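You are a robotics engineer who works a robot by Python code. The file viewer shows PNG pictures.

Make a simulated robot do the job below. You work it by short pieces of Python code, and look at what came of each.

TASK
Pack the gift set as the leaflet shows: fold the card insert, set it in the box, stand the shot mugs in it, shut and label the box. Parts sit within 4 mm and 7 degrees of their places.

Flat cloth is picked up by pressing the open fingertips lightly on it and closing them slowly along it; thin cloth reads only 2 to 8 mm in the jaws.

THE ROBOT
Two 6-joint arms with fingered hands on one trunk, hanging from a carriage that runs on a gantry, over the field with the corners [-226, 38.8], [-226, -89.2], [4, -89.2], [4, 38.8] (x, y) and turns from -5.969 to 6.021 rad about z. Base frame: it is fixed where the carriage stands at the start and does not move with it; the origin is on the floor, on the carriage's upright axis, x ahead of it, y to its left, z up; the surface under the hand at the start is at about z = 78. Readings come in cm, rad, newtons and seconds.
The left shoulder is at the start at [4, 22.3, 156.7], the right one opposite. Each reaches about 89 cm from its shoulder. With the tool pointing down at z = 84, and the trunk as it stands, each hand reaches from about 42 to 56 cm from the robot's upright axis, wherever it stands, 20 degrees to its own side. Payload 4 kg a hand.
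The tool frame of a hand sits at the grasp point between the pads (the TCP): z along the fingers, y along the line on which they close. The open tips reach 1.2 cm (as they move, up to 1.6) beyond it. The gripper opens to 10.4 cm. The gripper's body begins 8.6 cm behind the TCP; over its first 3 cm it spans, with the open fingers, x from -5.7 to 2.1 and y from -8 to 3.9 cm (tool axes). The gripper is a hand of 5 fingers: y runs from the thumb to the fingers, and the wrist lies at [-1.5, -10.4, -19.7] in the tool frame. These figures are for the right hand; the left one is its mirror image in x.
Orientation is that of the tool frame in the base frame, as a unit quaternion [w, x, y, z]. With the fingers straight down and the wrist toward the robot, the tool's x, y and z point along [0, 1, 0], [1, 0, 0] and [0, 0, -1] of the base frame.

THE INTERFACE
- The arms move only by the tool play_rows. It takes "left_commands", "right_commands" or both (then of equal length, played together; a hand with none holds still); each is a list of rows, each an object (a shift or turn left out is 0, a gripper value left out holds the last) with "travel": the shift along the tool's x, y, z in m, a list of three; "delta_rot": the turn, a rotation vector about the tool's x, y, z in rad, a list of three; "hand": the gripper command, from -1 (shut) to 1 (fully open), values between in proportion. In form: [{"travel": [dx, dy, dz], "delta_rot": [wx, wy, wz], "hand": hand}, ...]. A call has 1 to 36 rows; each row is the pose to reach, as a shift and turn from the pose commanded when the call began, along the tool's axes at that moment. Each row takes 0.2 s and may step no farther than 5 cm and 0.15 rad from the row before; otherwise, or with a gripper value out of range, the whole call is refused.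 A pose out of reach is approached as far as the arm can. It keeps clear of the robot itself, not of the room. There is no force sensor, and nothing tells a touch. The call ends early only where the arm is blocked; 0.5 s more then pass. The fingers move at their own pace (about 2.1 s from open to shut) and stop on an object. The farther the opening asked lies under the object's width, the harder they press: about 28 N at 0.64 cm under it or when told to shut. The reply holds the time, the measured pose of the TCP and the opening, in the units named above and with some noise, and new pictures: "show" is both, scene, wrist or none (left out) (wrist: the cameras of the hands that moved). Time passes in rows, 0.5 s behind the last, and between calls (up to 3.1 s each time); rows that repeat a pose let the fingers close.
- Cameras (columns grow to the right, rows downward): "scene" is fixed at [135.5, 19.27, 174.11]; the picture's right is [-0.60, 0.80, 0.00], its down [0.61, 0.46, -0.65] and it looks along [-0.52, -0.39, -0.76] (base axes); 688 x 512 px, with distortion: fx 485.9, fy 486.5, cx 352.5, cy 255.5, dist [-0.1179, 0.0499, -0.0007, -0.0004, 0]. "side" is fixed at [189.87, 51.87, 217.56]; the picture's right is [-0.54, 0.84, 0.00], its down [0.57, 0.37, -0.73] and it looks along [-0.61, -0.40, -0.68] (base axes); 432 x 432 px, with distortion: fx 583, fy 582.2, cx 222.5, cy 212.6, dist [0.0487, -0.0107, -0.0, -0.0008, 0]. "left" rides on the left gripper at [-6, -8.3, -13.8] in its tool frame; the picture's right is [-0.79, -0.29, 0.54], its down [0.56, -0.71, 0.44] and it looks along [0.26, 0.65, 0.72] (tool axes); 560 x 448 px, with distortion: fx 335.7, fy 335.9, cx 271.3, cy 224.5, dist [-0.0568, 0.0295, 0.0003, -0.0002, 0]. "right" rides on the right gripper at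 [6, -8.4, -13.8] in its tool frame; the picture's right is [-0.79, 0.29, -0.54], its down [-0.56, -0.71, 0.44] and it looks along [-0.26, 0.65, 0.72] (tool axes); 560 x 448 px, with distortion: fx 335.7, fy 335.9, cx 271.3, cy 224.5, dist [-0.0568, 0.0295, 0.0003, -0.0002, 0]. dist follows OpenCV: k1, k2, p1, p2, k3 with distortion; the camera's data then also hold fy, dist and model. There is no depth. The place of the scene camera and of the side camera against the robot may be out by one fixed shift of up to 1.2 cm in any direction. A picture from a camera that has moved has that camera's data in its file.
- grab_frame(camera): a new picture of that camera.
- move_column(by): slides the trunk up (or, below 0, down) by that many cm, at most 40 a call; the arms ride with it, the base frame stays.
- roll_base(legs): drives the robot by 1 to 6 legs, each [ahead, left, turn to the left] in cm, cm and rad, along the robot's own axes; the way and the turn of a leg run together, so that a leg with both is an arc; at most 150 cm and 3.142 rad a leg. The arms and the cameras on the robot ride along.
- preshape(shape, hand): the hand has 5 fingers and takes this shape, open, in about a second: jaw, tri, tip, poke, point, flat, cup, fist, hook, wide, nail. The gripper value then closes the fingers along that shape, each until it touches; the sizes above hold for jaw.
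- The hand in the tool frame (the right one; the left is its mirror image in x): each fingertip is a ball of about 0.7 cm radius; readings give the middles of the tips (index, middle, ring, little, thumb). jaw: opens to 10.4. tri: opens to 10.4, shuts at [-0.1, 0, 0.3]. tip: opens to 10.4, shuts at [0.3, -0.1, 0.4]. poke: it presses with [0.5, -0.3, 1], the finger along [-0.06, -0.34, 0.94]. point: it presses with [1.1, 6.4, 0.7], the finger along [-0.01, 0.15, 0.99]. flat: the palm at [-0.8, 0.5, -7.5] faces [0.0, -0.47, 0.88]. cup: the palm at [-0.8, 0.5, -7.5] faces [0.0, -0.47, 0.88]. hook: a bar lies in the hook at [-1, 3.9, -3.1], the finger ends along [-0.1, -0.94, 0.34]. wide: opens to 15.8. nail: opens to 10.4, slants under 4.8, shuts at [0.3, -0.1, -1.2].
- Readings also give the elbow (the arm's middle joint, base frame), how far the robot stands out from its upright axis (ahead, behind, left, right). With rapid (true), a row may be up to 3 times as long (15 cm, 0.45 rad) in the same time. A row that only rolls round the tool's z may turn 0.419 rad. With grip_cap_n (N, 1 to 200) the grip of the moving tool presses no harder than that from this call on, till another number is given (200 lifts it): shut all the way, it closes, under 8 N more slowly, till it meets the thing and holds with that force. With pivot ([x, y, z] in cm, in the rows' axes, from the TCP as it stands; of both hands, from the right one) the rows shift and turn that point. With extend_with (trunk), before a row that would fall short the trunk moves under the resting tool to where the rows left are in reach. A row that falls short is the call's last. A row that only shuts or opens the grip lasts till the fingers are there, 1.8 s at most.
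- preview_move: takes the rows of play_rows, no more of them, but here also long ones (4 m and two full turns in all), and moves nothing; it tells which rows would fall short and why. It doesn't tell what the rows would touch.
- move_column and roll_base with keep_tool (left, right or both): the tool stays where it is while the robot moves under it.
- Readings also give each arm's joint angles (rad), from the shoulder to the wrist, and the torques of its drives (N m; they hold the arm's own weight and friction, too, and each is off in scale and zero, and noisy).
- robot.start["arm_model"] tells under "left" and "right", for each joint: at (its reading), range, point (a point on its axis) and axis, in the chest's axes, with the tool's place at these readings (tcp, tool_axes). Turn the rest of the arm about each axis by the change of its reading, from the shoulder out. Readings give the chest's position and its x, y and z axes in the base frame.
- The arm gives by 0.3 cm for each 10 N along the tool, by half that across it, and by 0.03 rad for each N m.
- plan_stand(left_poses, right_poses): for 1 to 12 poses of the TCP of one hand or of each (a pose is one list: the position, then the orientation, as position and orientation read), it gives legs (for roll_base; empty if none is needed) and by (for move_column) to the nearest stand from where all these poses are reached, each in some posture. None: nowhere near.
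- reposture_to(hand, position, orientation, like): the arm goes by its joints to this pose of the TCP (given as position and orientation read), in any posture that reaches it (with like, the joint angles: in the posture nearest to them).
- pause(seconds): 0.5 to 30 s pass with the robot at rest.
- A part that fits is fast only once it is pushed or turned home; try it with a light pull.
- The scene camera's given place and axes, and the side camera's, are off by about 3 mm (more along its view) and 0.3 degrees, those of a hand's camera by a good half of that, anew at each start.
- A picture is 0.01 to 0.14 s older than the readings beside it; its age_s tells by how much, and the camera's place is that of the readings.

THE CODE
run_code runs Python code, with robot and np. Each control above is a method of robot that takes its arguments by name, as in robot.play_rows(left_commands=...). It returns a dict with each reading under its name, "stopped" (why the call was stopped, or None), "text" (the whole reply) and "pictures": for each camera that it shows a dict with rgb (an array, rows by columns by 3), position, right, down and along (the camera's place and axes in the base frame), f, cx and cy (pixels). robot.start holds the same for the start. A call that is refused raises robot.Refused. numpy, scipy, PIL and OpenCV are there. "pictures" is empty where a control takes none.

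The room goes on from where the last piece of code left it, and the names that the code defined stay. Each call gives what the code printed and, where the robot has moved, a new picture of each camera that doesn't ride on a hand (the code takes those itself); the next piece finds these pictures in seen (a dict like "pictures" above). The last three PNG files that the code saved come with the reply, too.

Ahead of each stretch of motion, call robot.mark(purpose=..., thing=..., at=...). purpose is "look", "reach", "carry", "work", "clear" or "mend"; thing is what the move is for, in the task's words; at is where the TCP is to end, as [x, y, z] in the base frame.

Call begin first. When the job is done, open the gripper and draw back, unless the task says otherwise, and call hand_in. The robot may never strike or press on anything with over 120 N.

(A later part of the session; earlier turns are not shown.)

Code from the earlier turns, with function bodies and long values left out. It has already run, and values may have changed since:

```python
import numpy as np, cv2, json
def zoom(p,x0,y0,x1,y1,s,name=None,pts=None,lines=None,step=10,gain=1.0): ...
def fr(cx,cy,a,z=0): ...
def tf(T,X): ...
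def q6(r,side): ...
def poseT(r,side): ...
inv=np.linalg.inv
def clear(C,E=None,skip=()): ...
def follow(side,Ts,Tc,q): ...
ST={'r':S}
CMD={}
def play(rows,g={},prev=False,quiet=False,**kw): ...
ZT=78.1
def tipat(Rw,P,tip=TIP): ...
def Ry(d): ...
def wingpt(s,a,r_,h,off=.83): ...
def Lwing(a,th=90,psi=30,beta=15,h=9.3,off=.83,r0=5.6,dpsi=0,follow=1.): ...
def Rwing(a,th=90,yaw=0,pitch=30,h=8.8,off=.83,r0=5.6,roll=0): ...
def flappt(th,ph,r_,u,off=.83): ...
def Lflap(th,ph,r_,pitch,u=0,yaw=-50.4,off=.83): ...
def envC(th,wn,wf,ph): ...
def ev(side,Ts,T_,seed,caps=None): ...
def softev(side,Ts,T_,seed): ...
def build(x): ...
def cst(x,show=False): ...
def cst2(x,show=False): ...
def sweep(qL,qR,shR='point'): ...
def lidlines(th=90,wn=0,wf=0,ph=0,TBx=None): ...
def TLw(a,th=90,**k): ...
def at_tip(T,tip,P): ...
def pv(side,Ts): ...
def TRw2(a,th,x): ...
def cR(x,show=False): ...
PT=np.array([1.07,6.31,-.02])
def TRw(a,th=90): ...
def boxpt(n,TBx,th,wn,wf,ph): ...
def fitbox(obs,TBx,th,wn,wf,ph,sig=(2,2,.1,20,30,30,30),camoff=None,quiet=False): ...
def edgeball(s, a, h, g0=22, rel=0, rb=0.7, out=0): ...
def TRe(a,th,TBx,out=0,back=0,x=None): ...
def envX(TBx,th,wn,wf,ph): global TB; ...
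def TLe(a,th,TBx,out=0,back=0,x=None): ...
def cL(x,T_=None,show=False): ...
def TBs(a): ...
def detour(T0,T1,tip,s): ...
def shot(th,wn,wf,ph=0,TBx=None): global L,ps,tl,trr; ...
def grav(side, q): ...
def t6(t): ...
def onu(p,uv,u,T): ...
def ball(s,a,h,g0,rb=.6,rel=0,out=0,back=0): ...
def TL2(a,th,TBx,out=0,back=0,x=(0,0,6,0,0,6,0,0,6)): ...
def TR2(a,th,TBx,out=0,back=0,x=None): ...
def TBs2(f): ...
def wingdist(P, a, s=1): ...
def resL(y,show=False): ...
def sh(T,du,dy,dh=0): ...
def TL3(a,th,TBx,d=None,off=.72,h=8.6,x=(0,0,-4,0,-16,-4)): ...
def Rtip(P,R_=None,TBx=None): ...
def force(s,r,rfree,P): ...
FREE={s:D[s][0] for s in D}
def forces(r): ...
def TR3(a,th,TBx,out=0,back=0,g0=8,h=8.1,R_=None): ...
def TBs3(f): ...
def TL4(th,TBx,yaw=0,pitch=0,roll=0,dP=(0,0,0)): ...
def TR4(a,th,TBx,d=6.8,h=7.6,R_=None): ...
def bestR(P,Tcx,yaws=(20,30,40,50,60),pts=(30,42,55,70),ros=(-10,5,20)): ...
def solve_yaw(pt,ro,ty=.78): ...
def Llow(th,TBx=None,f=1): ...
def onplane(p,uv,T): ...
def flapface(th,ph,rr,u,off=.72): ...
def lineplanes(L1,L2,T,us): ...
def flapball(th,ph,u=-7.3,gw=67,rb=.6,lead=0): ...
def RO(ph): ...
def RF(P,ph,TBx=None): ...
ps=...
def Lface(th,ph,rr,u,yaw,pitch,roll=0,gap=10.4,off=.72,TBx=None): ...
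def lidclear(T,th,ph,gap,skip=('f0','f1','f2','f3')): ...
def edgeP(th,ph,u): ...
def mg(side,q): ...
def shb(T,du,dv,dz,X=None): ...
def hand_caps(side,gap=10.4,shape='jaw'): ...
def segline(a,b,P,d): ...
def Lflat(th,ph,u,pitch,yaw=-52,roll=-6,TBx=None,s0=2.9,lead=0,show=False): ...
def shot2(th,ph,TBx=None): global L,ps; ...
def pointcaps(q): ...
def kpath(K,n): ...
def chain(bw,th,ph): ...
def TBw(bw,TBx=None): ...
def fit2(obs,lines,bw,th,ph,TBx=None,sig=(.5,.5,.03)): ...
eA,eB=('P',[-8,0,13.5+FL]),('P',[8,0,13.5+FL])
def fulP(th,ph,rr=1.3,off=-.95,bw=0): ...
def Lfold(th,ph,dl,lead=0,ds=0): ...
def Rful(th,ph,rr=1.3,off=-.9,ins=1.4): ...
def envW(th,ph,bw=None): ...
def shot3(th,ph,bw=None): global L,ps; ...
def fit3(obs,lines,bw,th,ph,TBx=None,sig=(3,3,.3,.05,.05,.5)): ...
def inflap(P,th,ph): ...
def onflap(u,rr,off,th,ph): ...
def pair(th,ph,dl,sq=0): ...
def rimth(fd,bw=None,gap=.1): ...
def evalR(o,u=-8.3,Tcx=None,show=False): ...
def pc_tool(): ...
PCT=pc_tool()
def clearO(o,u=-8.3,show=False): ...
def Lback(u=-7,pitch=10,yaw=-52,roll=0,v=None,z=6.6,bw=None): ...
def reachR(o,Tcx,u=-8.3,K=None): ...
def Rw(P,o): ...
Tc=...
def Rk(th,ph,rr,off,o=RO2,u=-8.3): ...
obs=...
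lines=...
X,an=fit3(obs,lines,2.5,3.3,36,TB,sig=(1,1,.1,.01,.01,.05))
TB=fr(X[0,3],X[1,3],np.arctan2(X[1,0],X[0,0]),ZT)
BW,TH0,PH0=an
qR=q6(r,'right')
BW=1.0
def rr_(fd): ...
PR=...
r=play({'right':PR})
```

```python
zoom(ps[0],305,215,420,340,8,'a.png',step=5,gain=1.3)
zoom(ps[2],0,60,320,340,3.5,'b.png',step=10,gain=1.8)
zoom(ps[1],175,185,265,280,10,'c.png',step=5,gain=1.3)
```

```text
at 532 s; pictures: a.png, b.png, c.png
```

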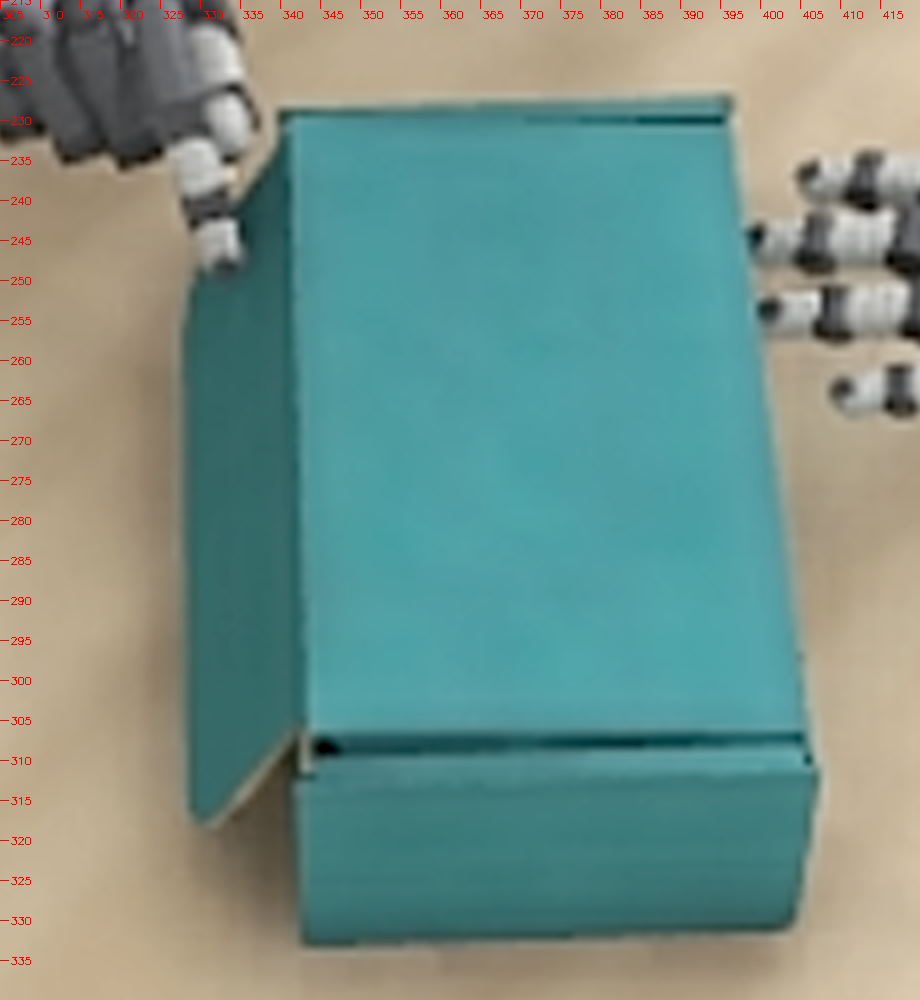

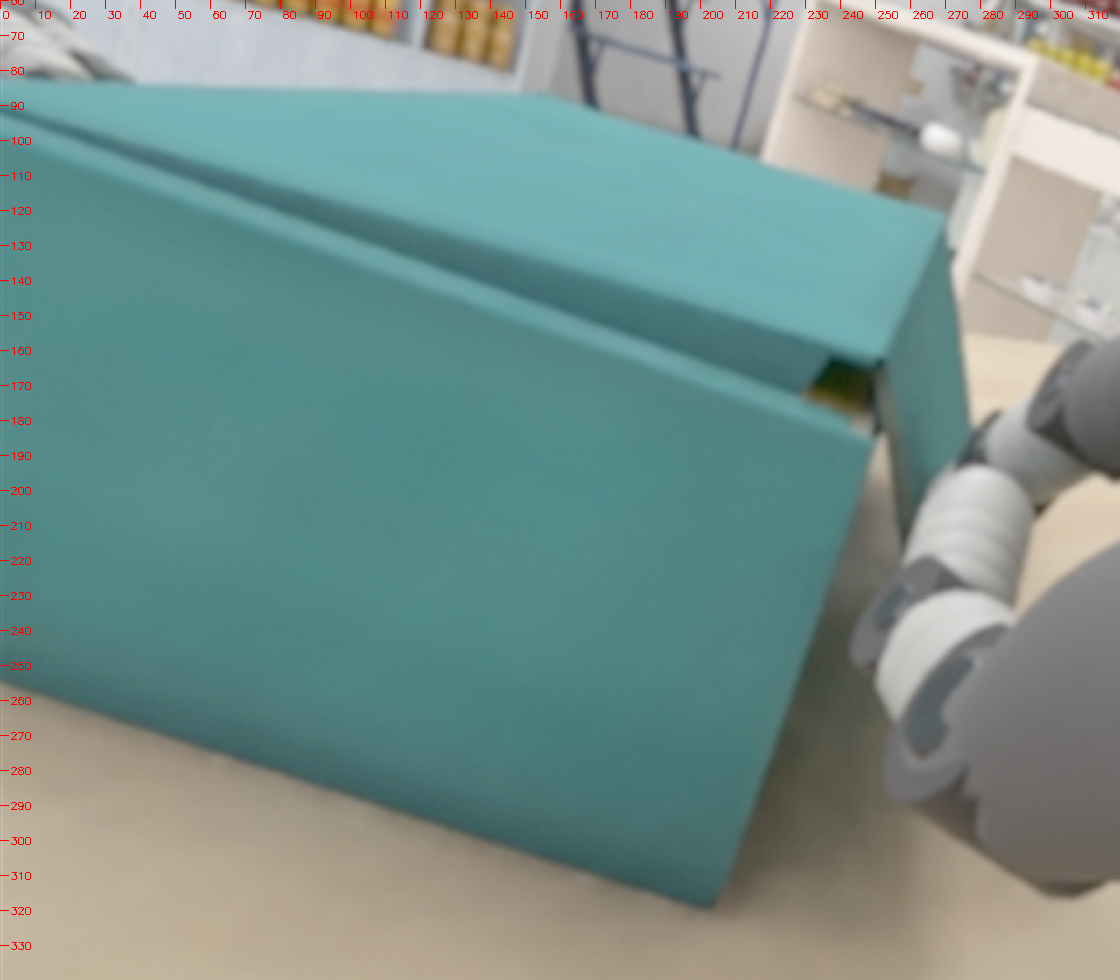

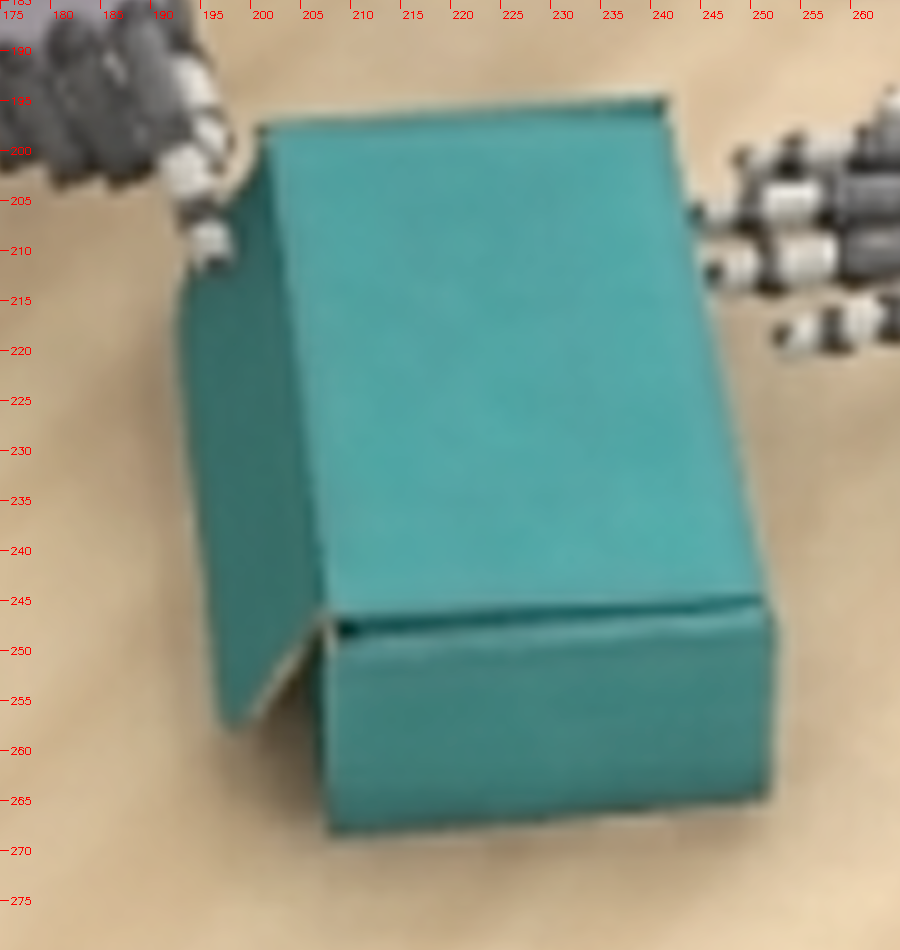

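```python
obs=[(ps[0],('B',[12.35,-6.95,0]),(342.8,333.3)),(ps[0],('B',[12.35,6.95,0]),(404.3,331)),(ps[0],('B',[12.35,-6.95,8.23]),(341.8,313)),(ps[0],('B',[12.35,6.95,8.23]),(407.5,311.2)),(ps[0],('B',[-12.35,6.95,8.23]),(396.7,226.8)),(ps[0],('B',[-12.35,-6.95,8.23]),(339.6,228.5)),
(ps[0],('L',[11.28,0,13.5]),(343,307)),(ps[0],('L',[11.28,0,0]),(405.8,306.8)),
(ps[1],('B',[12.35,-6.95,0]),(207.8,268.8)),(ps[1],('B',[12.35,6.95,0]),(252,264.7)),(ps[1],('B',[-12.35,6.95,8.23]),(242,194.5)),(ps[1],('B',[-12.35,-6.95,8.23]),(200.5,197.3)),
(ps[2],('B',[-12.35,-6.95,8.23]),(249.5,186.5)),(ps[2],('B',[-12.35,-6.95,0]),(204.5,320)),(ps[2],('L',[-11.28,0,13.5]),(250.5,164)),(ps[2],('L',[11.28,0,13.5]),(270.3,121)),(ps[2],('L',[11.28,0,0]),(155,86.5)),(ps[3],('B',[-12.35,6.95,0]),(292.5,191))]
lines=[(ps[0],('P',[10.7,0,13.5]),('P',[10.7,0,19]),(334,316)),(ps[0],eA,eB,(328.6,310)),(ps[0],eA,eB,(327.7,262)),(ps[2],('P',[-10.7,0,13.5]),('P',[-10.7,0,19]),(258,206)),(ps[2],('P',[10.7,0,13.5]),('P',[10.7,0,19]),(277.5,177)),
(ps[2],('B',[-12.35,-6.95,8.23]),('B',[-12.35,6.95,8.23]),(5,100)),(ps[2],('B',[-12.35,-6.95,0]),('B',[-12.35,6.95,0]),(5,256))]
X,an=fit3(obs,lines,0,4,62,TB,sig=(1,1,.1,.05,.05,.3))
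r=ST['r'];_b=BW;BW=an[0]
print('tip',inflap(tf(inv(X),tf(poseT(r,'right'),np.array(r['right_fingertips'][0]))),an[1],an[2]),'cmd',inflap(tf(inv(X),tf(CMD['right'],PT)),an[1],an[2]))
print(r['right_joint torques'],FREE['right'])
```

```text
res [-0.1  0.  -0.8  0.6  0.9 -0.2 -0.6 -0.7 -1.2  1.6  0.3  1.   0.6 -0.8  0.2 -0.3  0.1 -0.  -0.5  1.  -0.4 -0.3  0.3  0.  -0.1 -0.2 -0.8 -0.2  0.7
 -0.   0.5  1.9 -3.3 -0.3 -0.1  0.2 -1.  -0.2  0.8  0.9 -0.3 -0.1 -0.4] 
d [-0.2   0.25] [-1.7 -0.2 -0.3] bw,th,ph [-0.8  3.2 66. ] chain [[6.79, 8.27], [-6.69, 9.02], [-10.05, 2.48]] 
corner z NF NB FF FB [0.13 0.08 0.27 0.22] from start [-3.64  3.05] 39.1
tip [-8.17  3.49  0.77] cmd [-7.82  3.05  0.35]
[18.48, -2.96, -0.31, 9.24, 1.55, -1.23, -0.04] (array([ 0.54,  0.12,  1.36,  1.18, -0.87, -0.71]), [18.45, 1.39, -0.08, 8.93, 0.28, 0.47, 0.1])
at 532 s; pictures: none, as the robot has not moved
```

```python
TB=fr(X[0,3],X[1,3],np.arctan2(X[1,0],X[0,0]),ZT);BW=-.4;qR=q6(r,'right')
p0=tf(inv(TB),tf(CMD['right'],PT));print(p0);Rcur=CMD['right'][:3,:3].copy()
def Rp_(P):return tipat(Rcur,tf(TB,P),PT)
nrm=np.array([0,.89,-.46]);upv=np.array([0,.46,.89])
PR=[Rp_(p0+a*nrm+b*upv) for a,b in[(.2,.05),(.35,.25),(.42,.55),(.45,.9),(.45,1.2)]]
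r=play({'right':PR})
shot3(8,75);zoom(ps[2],0,60,320,340,3.5,'b.png',step=10,gain=1.8)
```

```text
[-7.86 -8.38  6.63]
t 533.4 stopped None base [3.76, -18.36, -0.049] chest [3.46, -18.35, 119.92]
right [71.19, -35.3, 82.27] [-0.037, 0.422, 0.856, 0.295] gap 0.02 q [ 0.64  0.1   1.15  1.09 -1.12 -0.75]
right meas-cmd [ 0.34 -0.56  0.03] [ 0.12  0.18 -1.56]
left tips [[-9.9, 9.7, 6.7], [-8.0, 7.8, 6.1], [-5.3, 8.0, 6.0], [-2.3, 9.8, 5.9], [-11.1, 14.7, 7.6]] right [-7.74 -8.19  7.61]
[[-1.45, 9.61, -2.5], [0.99, 10.6, -1.78], [3.52, 9.85, -2.43], [5.88, 7.49, -3.63], [-4.11, 5.74, -4.72]] [1.13, 6.52, 0.01]
left dt [ 2.81 -4.89  0.22  0.95  1.31  0.12] F on thing (box axes) [ -0.8 -12.3  -0.3]
right dt [-2.28 -7.26  0.01  1.71 -2.21 -0.18] F on thing (box axes) [ 2.5 11.2 -0.1]
at 533 s; pictures: scene, side, a.png, c.png, b.png
```

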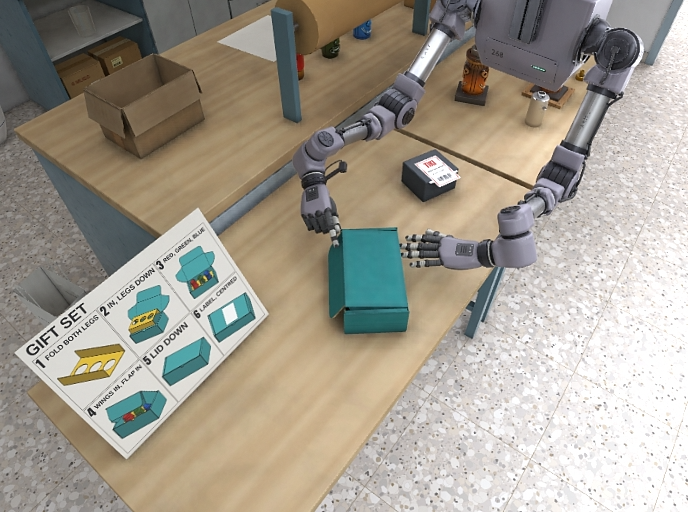

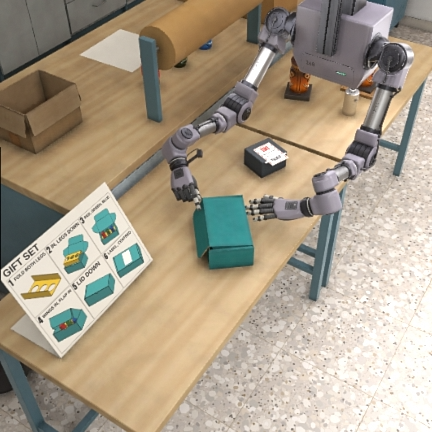

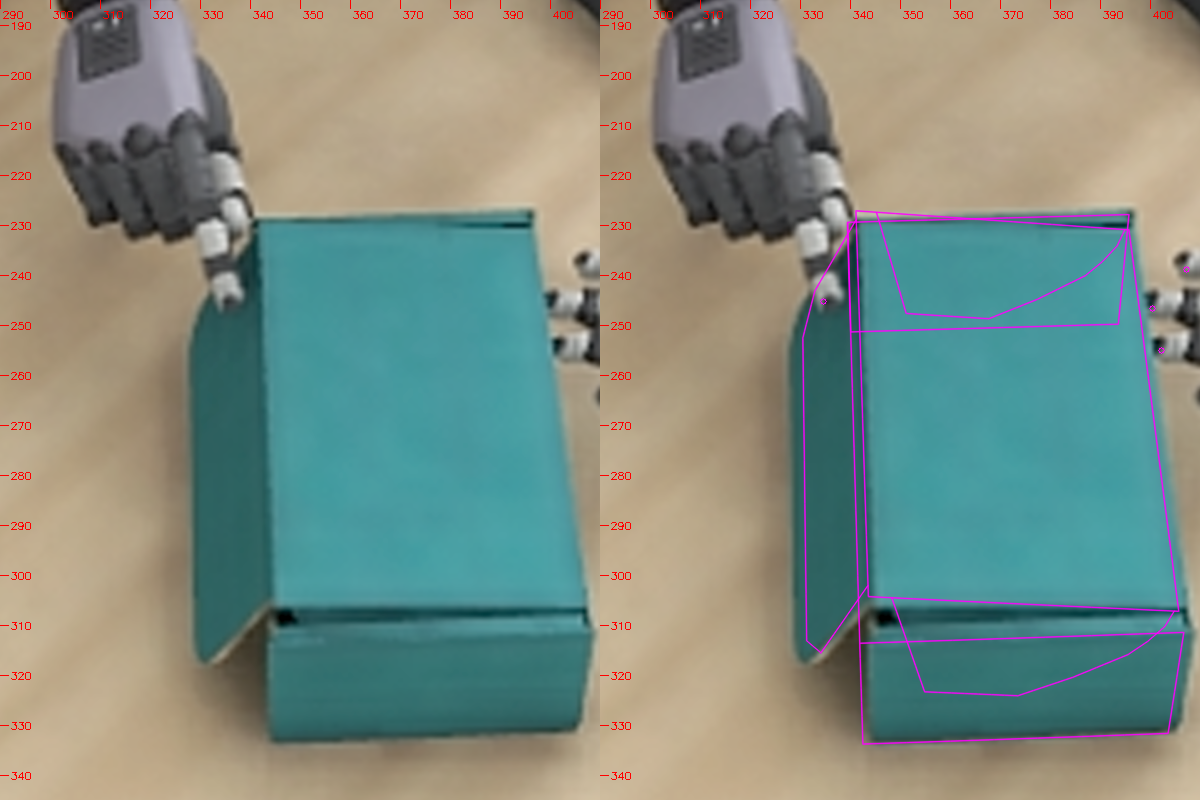

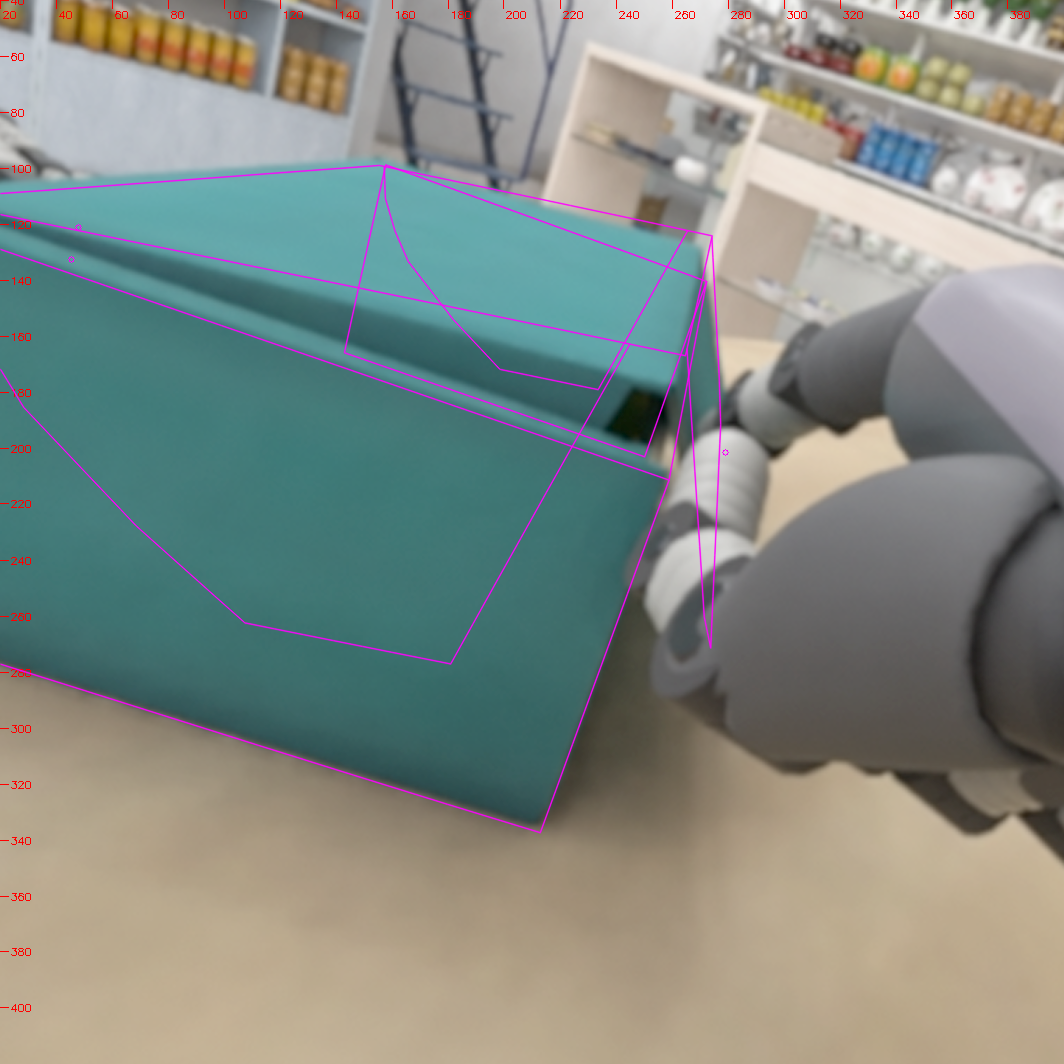

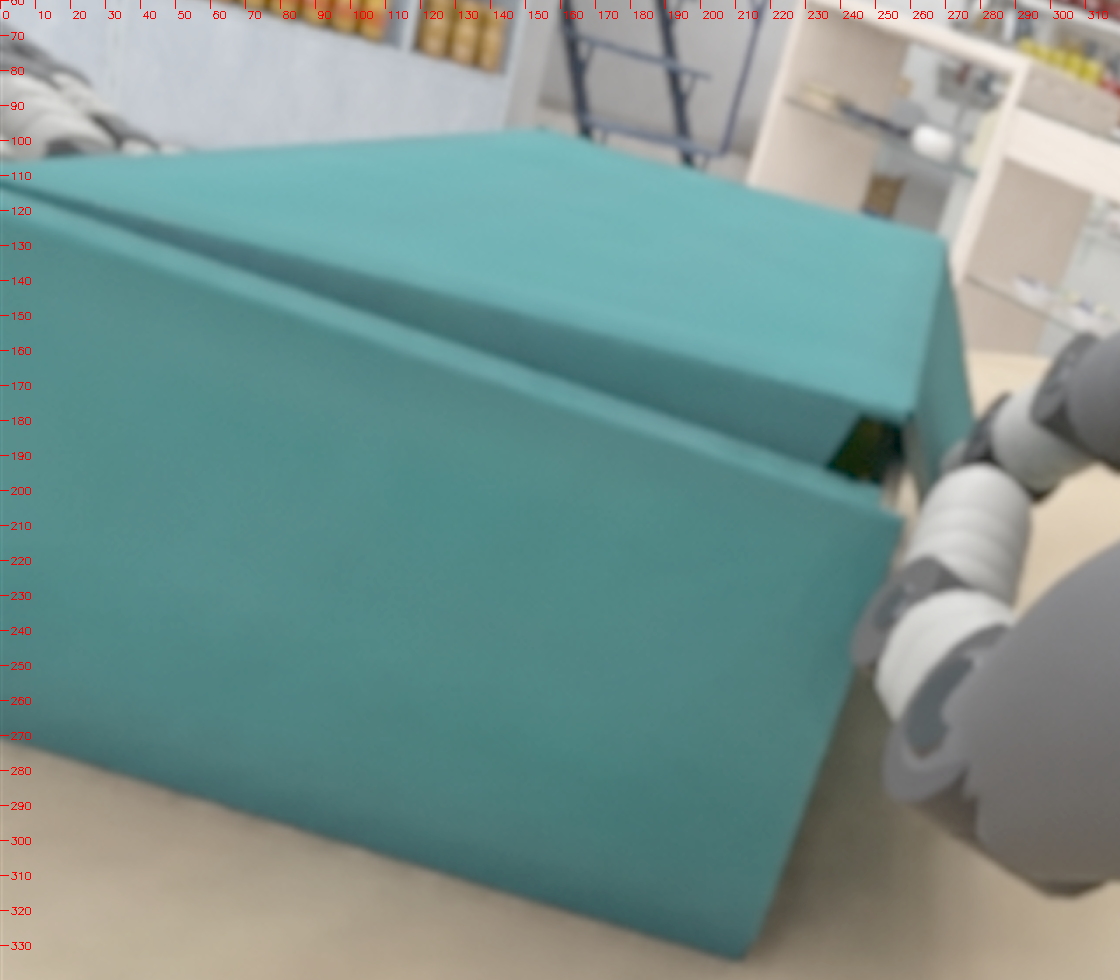

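```python
obs=[(ps[0],('B',[12.35,-6.95,0]),(344,333.3)),(ps[0],('B',[12.35,6.95,0]),(405.7,331)),(ps[0],('B',[12.35,6.95,8.23]),(409,311.2)),(ps[0],('B',[-12.35,6.95,8.23]),(397,226.8)),(ps[0],('L',[11.28,0,13.5]),(344.7,306.3)),(ps[0],('L',[11.28,0,0]),(407.3,306.6)),
(ps[2],('B',[-12.35,-6.95,8.23]),(258,208.3)),(ps[2],('B',[-12.35,-6.95,0]),(213,334.5)),(ps[2],('L',[-11.28,0,13.5]),(260,179)),(ps[2],('L',[11.28,0,13.5]),(270.6,128)),(ps[2],('L',[11.28,0,0]),(155,96.5))]
lines=[(ps[0],eA,eB,(328.8,310)),(ps[0],eA,eB,(327.7,262)),(ps[2],('P',[10.7,0,13.5]),('P',[10.7,0,19]),(278,180)),
(ps[2],('B',[-12.35,-6.95,8.23]),('B',[-12.35,6.95,8.23]),(5,122.5)),(ps[2],('B',[-12.35,-6.95,0]),('B',[-12.35,6.95,0]),(5,271.5))]
X,an=fit3(obs,lines,0,5,65,TB,sig=(1,1,.1,.01,.01,.05))
r=ST['r'];TB=fr(X[0,3],X[1,3],np.arctan2(X[1,0],X[0,0]),ZT);BW,TH0,PH0=an
tc=inflap(tf(inv(TB),tf(CMD['right'],PT)),TH0,PH0)
print('tip',inflap(tf(inv(TB),tf(poseT(r,'right'),np.array(r['right_fingertips'][0]))),TH0,PH0),'cmd',tc)
print([(fd,round(rimth(fd),1)) for fd in(-60,-65,-68,-71,-74,-76)])
T=poseT(r,'right');print(clear([(tf(T,a),tf(T,b),c,n) for a,b,c,n in PCT],envW(TH0,PH0)),tf(inv(TB),tf(T,np.array(r['right_fingertips'][4]))))
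```

```text
res [ 0.6  0.8 -0.7  0.2 -0.7 -0.9 -1.2  1.4  0.3 -0.3 -0.1 -0.1 -0.3 -0.1 -0.6 -0.3  0.7  0.1  0.3  0.7 -3.   0.4  0.4  0.6  1.  -0.  -0.2] 
d [0.05 0.25] [ 0.6 -0.1 -0.2] bw,th,ph [-0.9  4.7 66. ] chain [[6.77, 8.27], [-6.68, 9.38], [-10.22, 2.93]] 
corner z NF NB FF FB [-0.   -0.03  0.08  0.05] from start [-3.77  3.27] 39.7
tip [-7.87  2.36  0.62] cmd [-7.98  2.09 -0.11]
[(-60, np.float64(2.4)), (-65, np.float64(3.1)), (-68, np.float64(3.6)), (-71, np.float64(4.4)), (-74, np.float64(5.6)), (-76, np.float64(7.2))]
[(0.3, 'th', 'front'), (0.3, 'th', 'wallN'), (0.8, 'f0', 'flap')] [-12.23  -8.12   8.4 ]
at 533 s; pictures: none, as the robot has not moved
```

```python
qR=q6(r,'right')
KU=[(4.9,-65,46),(5.4,-69,48),(6.6,-71.5,49.5),(8.5,-73,50),(11,-74,50),(13.5,-74.5,50),(15,-74.5,50)]
PR=[Rk(th,th-fd,2.09-.7*np.radians(-fd-61.3),-.2,(yw,30,19),-7.98) for th,fd,yw in KU]
Q=follow('right',PR,Tc,qR);print(Q[-1],Q[:,2].min(),[tf(inv(TB),tf(T,PT)).round(2).tolist() for T in [CMD['right']]+PR])
print([clear([(tf(shb(T,0,-.7,0),a),tf(shb(T,0,-.7,0),b),c,n) for a,b,c,n in PCT],envW(k[0],k[0]-k[1]))[0] for T,k in zip(PR,KU)])
r=play({'right':PR})
shot3(15,89);zoom(ps[2],0,60,320,400,3.2,'b.png',step=10,gain=1.8)
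```

```text
[ 0.71  0.11  1.1   1.15 -1.25 -0.79] 1.0194450310504626 [[-7.98, -7.59, 7.49], [-7.98, -7.36, 7.48], [-7.98, -7.2, 7.6], [-7.98, -7.07, 7.89], [-7.98, -6.96, 8.34], [-7.98, -6.82, 8.93], [-7.98, -6.68, 9.51], [-7.98, -6.59, 9.85]]
[(0.3, 'th', 'front'), (0.3, 'th', 'front'), (0.4, 'th', 'front'), (0.6, 'f0', 'flap'), (0.6, 'f0', 'flap'), (0.6, 'f0', 'flap'), (0.6, 'f0', 'flap')]
t 535.4 stopped None base [3.76, -18.36, -0.049] chest [3.46, -18.32, 119.92]
right [71.03, -35.05, 84.7] [-0.059, 0.38, 0.874, 0.297] gap 0.02 q [ 0.71  0.12  1.1   1.15 -1.23 -0.78]
right meas-cmd [ 0.44 -0.73  0.1 ] [ 0.24  0.06 -1.83]
left tips [[-9.9, 9.6, 6.8], [-8.0, 7.7, 6.5], [-5.3, 7.9, 6.2], [-2.3, 9.6, 6.0], [-11.0, 14.6, 7.7]] right [-8.03 -7.59 10.02]
[[-1.45, 9.61, -2.5], [0.99, 10.7, -2.1], [3.47, 9.81, -2.57], [5.88, 7.49, -3.63], [-4.11, 5.74, -4.72]] [1.11, 6.39, -0.03]
left dt [ 3.86 -5.38  0.79  1.25  1.81  0.32] F on thing (box axes) [ -0.4 -14.8   0.8]
right dt [-3.39 -7.25 -0.69  1.69 -2.86 -0.29] F on thing (box axes) [ 0.1 13.2 -0.8]
at 535 s; pictures: scene, side, a.png, c.png, b.png
```

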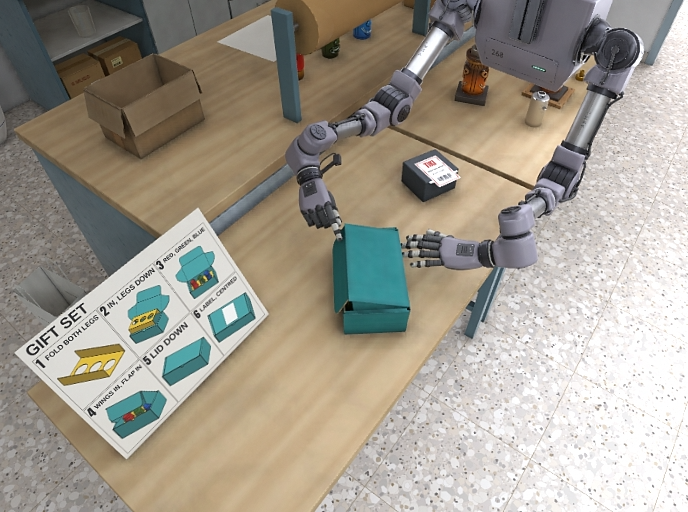

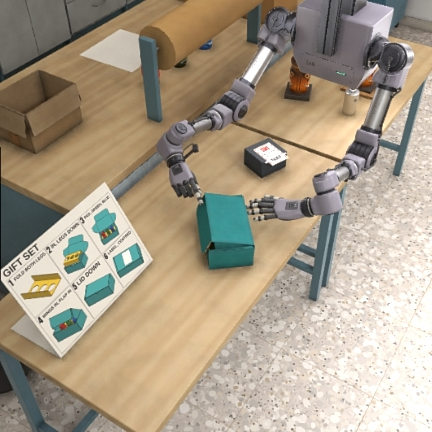

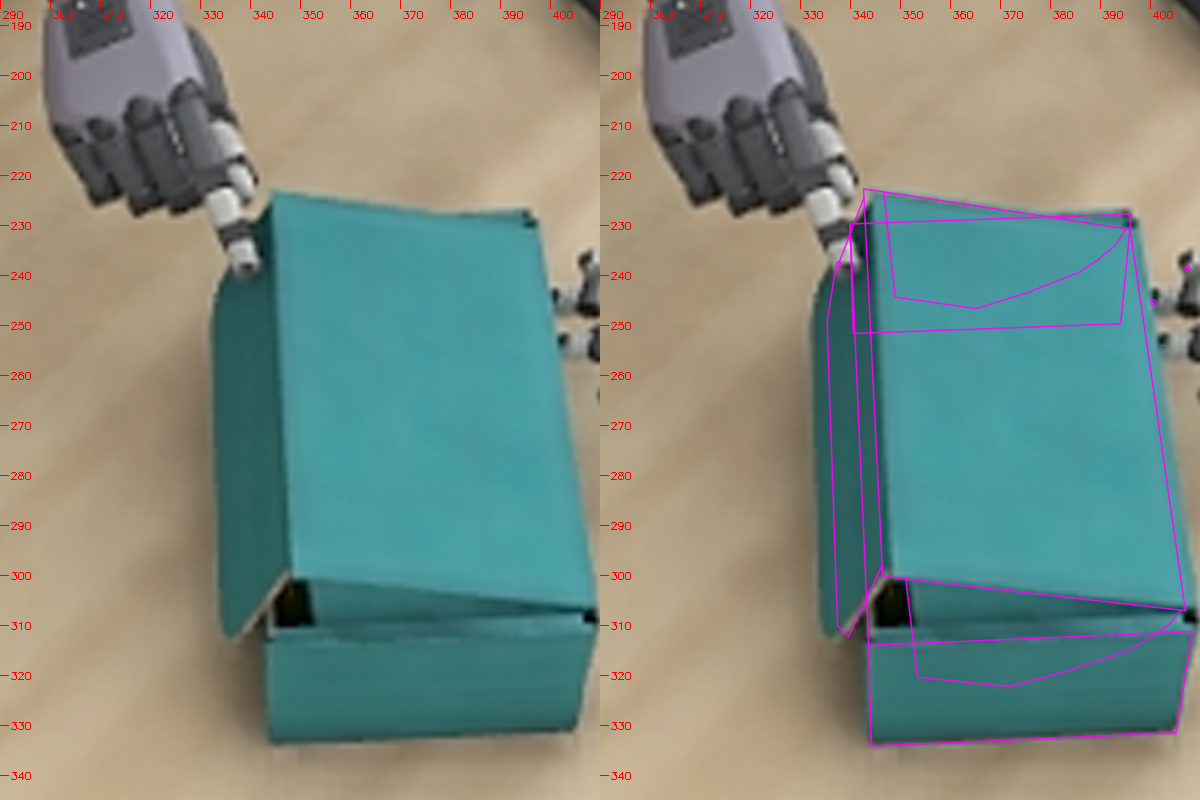

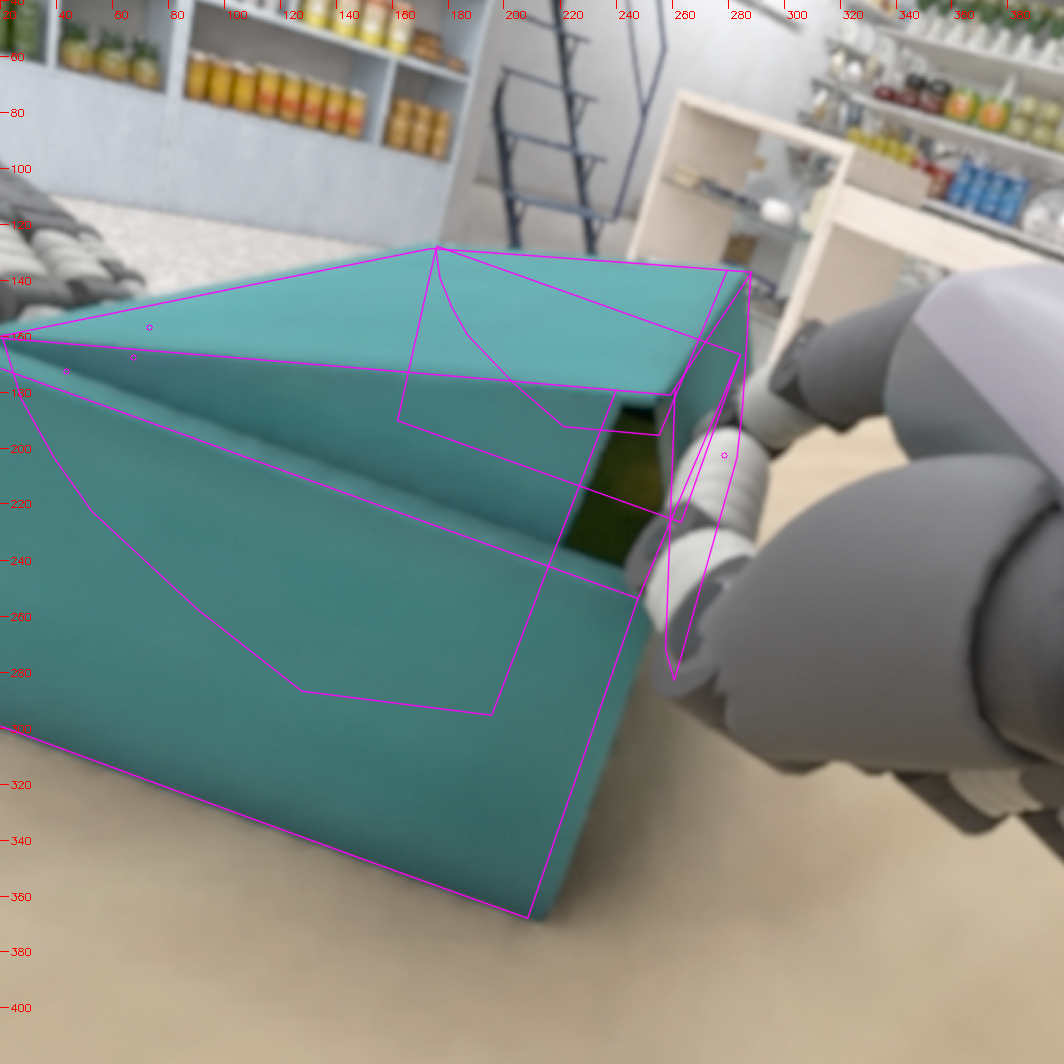

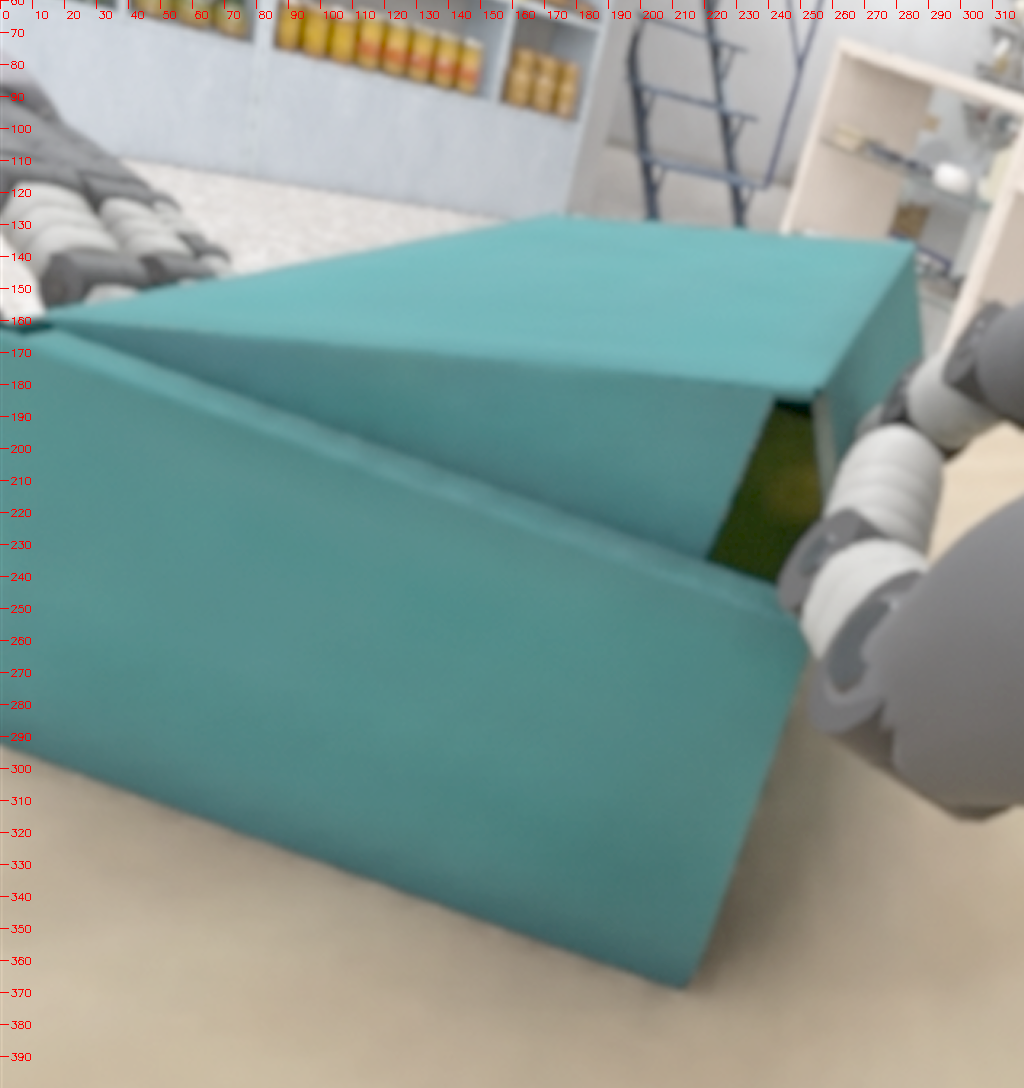

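```python
zoom(ps[0],305,215,420,340,8,'a.png',step=5,gain=1.3)
```

```text
at 535 s; pictures: a.png
```

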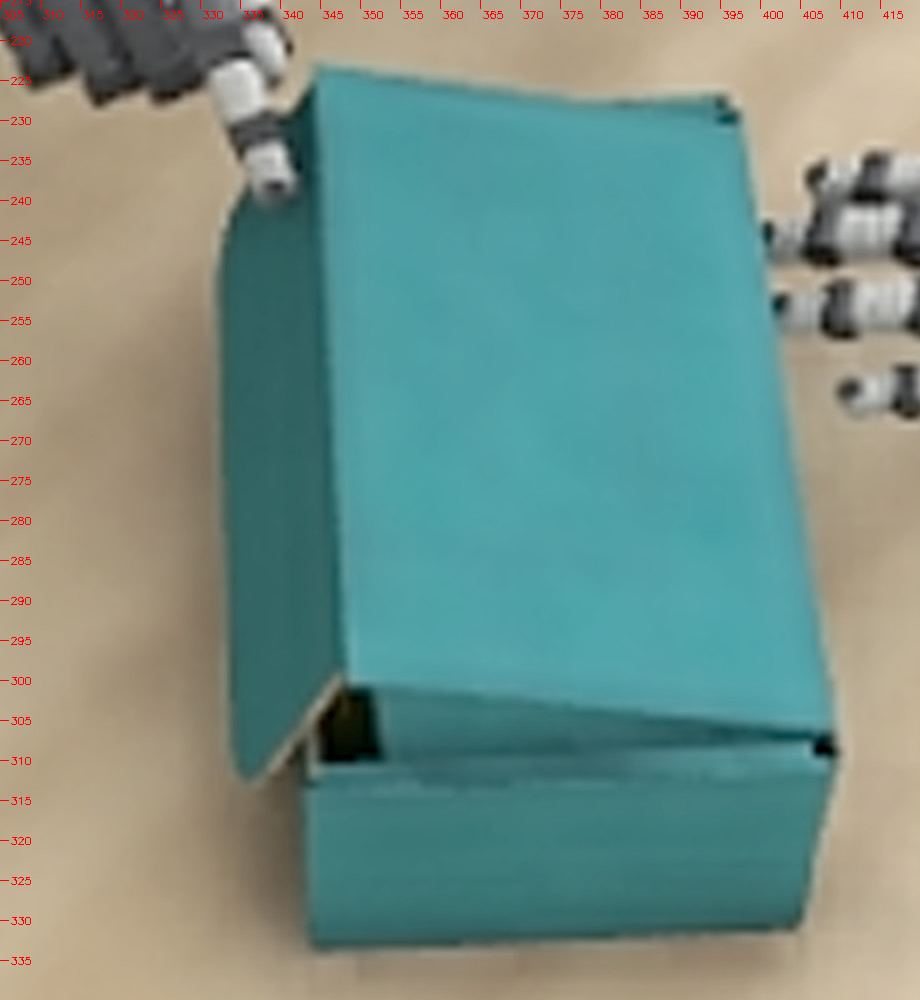

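```python
obs=[(ps[0],('B',[12.35,-6.95,0]),(343.7,333.8)),(ps[0],('B',[12.35,6.95,0]),(405.2,331)),(ps[0],('B',[12.35,-6.95,8.23]),(342.8,313.6)),(ps[0],('B',[-12.35,6.75,8.23]),(395.6,226.8)),(ps[0],('L',[11.28,0,13.5]),(348.2,300.5)),(ps[0],('L',[-11.28,0,13.5]),(344.2,222.8)),(ps[0],('L',[11.28,0,0]),(409,306.5)),(ps[0],('L',[12.35,0,0]),(409.8,310)),
(ps[2],('B',[-12.35,-6.95,0]),(215.5,369.5)),(ps[2],('L',[-11.28,0,13.5]),(254.5,183.5)),(ps[2],('L',[11.28,0,13.5]),(286,135)),(ps[2],('L',[11.28,0,0]),(171,126.5))]
lines=[(ps[0],eA,eB,(333.7,302)),(ps[0],eA,eB,(332.2,258)),(ps[2],('P',[10.7,0,13.5]),('P',[10.7,0,19]),(288.3,168)),(ps[2],('B',[-12.35,-6.95,8.23]),('B',[-12.35,-6.95,0]),(246,283)),
(ps[2],('B',[-12.35,-6.95,8.23]),('B',[-12.35,6.95,8.23]),(125,208.5)),(ps[2],('B',[-12.35,-6.95,0]),('B',[-12.35,6.95,0]),(5,293.5))]
X,an=fit3(obs,lines,2,15,81,TB,sig=(1,1,.1,.01,.01,.05))
r=ST['r'];TB=fr(X[0,3],X[1,3],np.arctan2(X[1,0],X[0,0]),ZT);BW,TH0,PH0=an
tc=inflap(tf(inv(TB),tf(CMD['right'],PT)),TH0,PH0)
print('tip',inflap(tf(inv(TB),tf(poseT(r,'right'),np.array(r['right_fingertips'][0]))),TH0,PH0),'cmd',tc)
print([(fd,round(rimth(fd),1)) for fd in(-60,-65,-68,-70,-71)])
for th,ph in[(28,96),(29,98),(30,100),(31,102),(31,105),(31,108),(28,105),(24,101)]:print(th,ph,chain(BW,th,ph)[2].round(2))
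```

```text
res [-0.2  0.2 -1.1 -0.2  0.4 -0.  -2.7  1.3  0.7 -0.9 -0.5  0.3  0.4 -0.6  0.1  0.7 -0.7 -0.2  0.5 -0.8 -0.4  2.   0.1 -0.1  0.2  0.1  0.4 -0.3  0.3
  0.1] 
d [-0.02 -0.25] [ 0.3  0.1 -0.3] bw,th,ph [ 3.4 14.3 78.9] chain [[7.39, 8.26], [-5.69, 11.59], [-8.85, 4.96]] 
corner z NF NB FF FB [-0.04 -0.03  0.07  0.09] from start [-3.62  3.06] 40.0
tip [-8.05  2.11  0.77] cmd [-8.    1.83 -0.2 ]
Traceback (most recent call last):
  File "code383", line 10, in <module>
    print([(fd,round(rimth(fd),1)) for fd in(-60,-65,-68,-70,-71)])
               ~~~~~^^^^^^^^^^^^^
TypeError: type NoneType doesn't define __round__ method
at 535 s; pictures: none, as the robot has not moved
```

```python
qR=q6(r,'right')
KU=[(15.5,-64.8),(18,-65.2),(21,-65.6),(24,-66),(27,-66.3),(29.5,-66.8),(31.3,-67.5),(32,-68)]
PR=[Rk(th,th-fd,1.85,-.22,(50,30,19),-8.0) for th,fd in KU]
Q=follow('right',PR,Tc,qR);print(Q[-1],[tf(inv(TB),tf(T,PT)).round(2).tolist() for T in [CMD['right']]+PR])
print([clear([(tf(shb(T,0,-.9,0),a),tf(shb(T,0,-.9,0),b),c,n) for a,b,c,n in PCT],envW(k[0],k[0]-k[1]))[0] for T,k in zip(PR,KU)])
r=play({'right':PR})
shot3(32,100);zoom(ps[2],0,100,340,448,3.2,'b.png',step=10,gain=1.8);zoom(ps[0],305,205,420,340,8,'a.png',step=5,gain=1.3)
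```

```text
[ 0.67  0.09  1.29  1.09 -1.31 -0.65] [[-8.0, -6.3, 9.85], [-8.0, -6.21, 10.1], [-8.0, -6.03, 10.66], [-8.0, -5.78, 11.32], [-8.0, -5.5, 11.97], [-8.0, -5.18, 12.6], [-8.0, -4.89, 13.12], [-8.0, -4.65, 13.48], [-8.0, -4.55, 13.61]]
[(0.9, 'f0', 'flap'), (0.9, 'f0', 'flap'), (0.9, 'f0', 'flap'), (0.9, 'f0', 'flap'), (0.8, 'f0', 'flap'), (0.8, 'f0', 'flap'), (0.8, 'f0', 'flap'), (0.8, 'f0', 'flap')]
t 537.5 stopped None base [3.76, -18.36, -0.049] chest [3.46, -18.3, 119.92]
right [69.81, -33.37, 88.74] [-0.058, 0.377, 0.874, 0.3] gap 0.02 q [ 0.67  0.1   1.3   1.09 -1.28 -0.63]
right meas-cmd [ 0.35 -0.39  0.38] [ 0.52 -0.27 -1.58]
left tips [[-9.8, 9.8, 6.7], [-7.9, 7.9, 6.3], [-5.2, 8.2, 6.0], [-2.1, 9.8, 5.9], [-10.9, 14.8, 7.6]] right [-7.93 -5.2  14.1 ]
[[-1.45, 9.61, -2.5], [1.01, 10.74, -1.97], [3.54, 9.71, -2.41], [5.88, 7.49, -3.63], [-4.11, 5.74, -4.72]] [1.11, 6.39, -0.03]
left dt [ 4.3  -5.08  1.39  1.38  1.86  0.26] F on thing (box axes) [ -0.2 -13.2   2.2]
right dt [-5.36 -5.21 -1.89  1.01 -2.76 -0.38] F on thing (box axes) [ 0.1 11.1 -4.8]
at 538 s; pictures: scene, side, c.png, b.png, a.png
```

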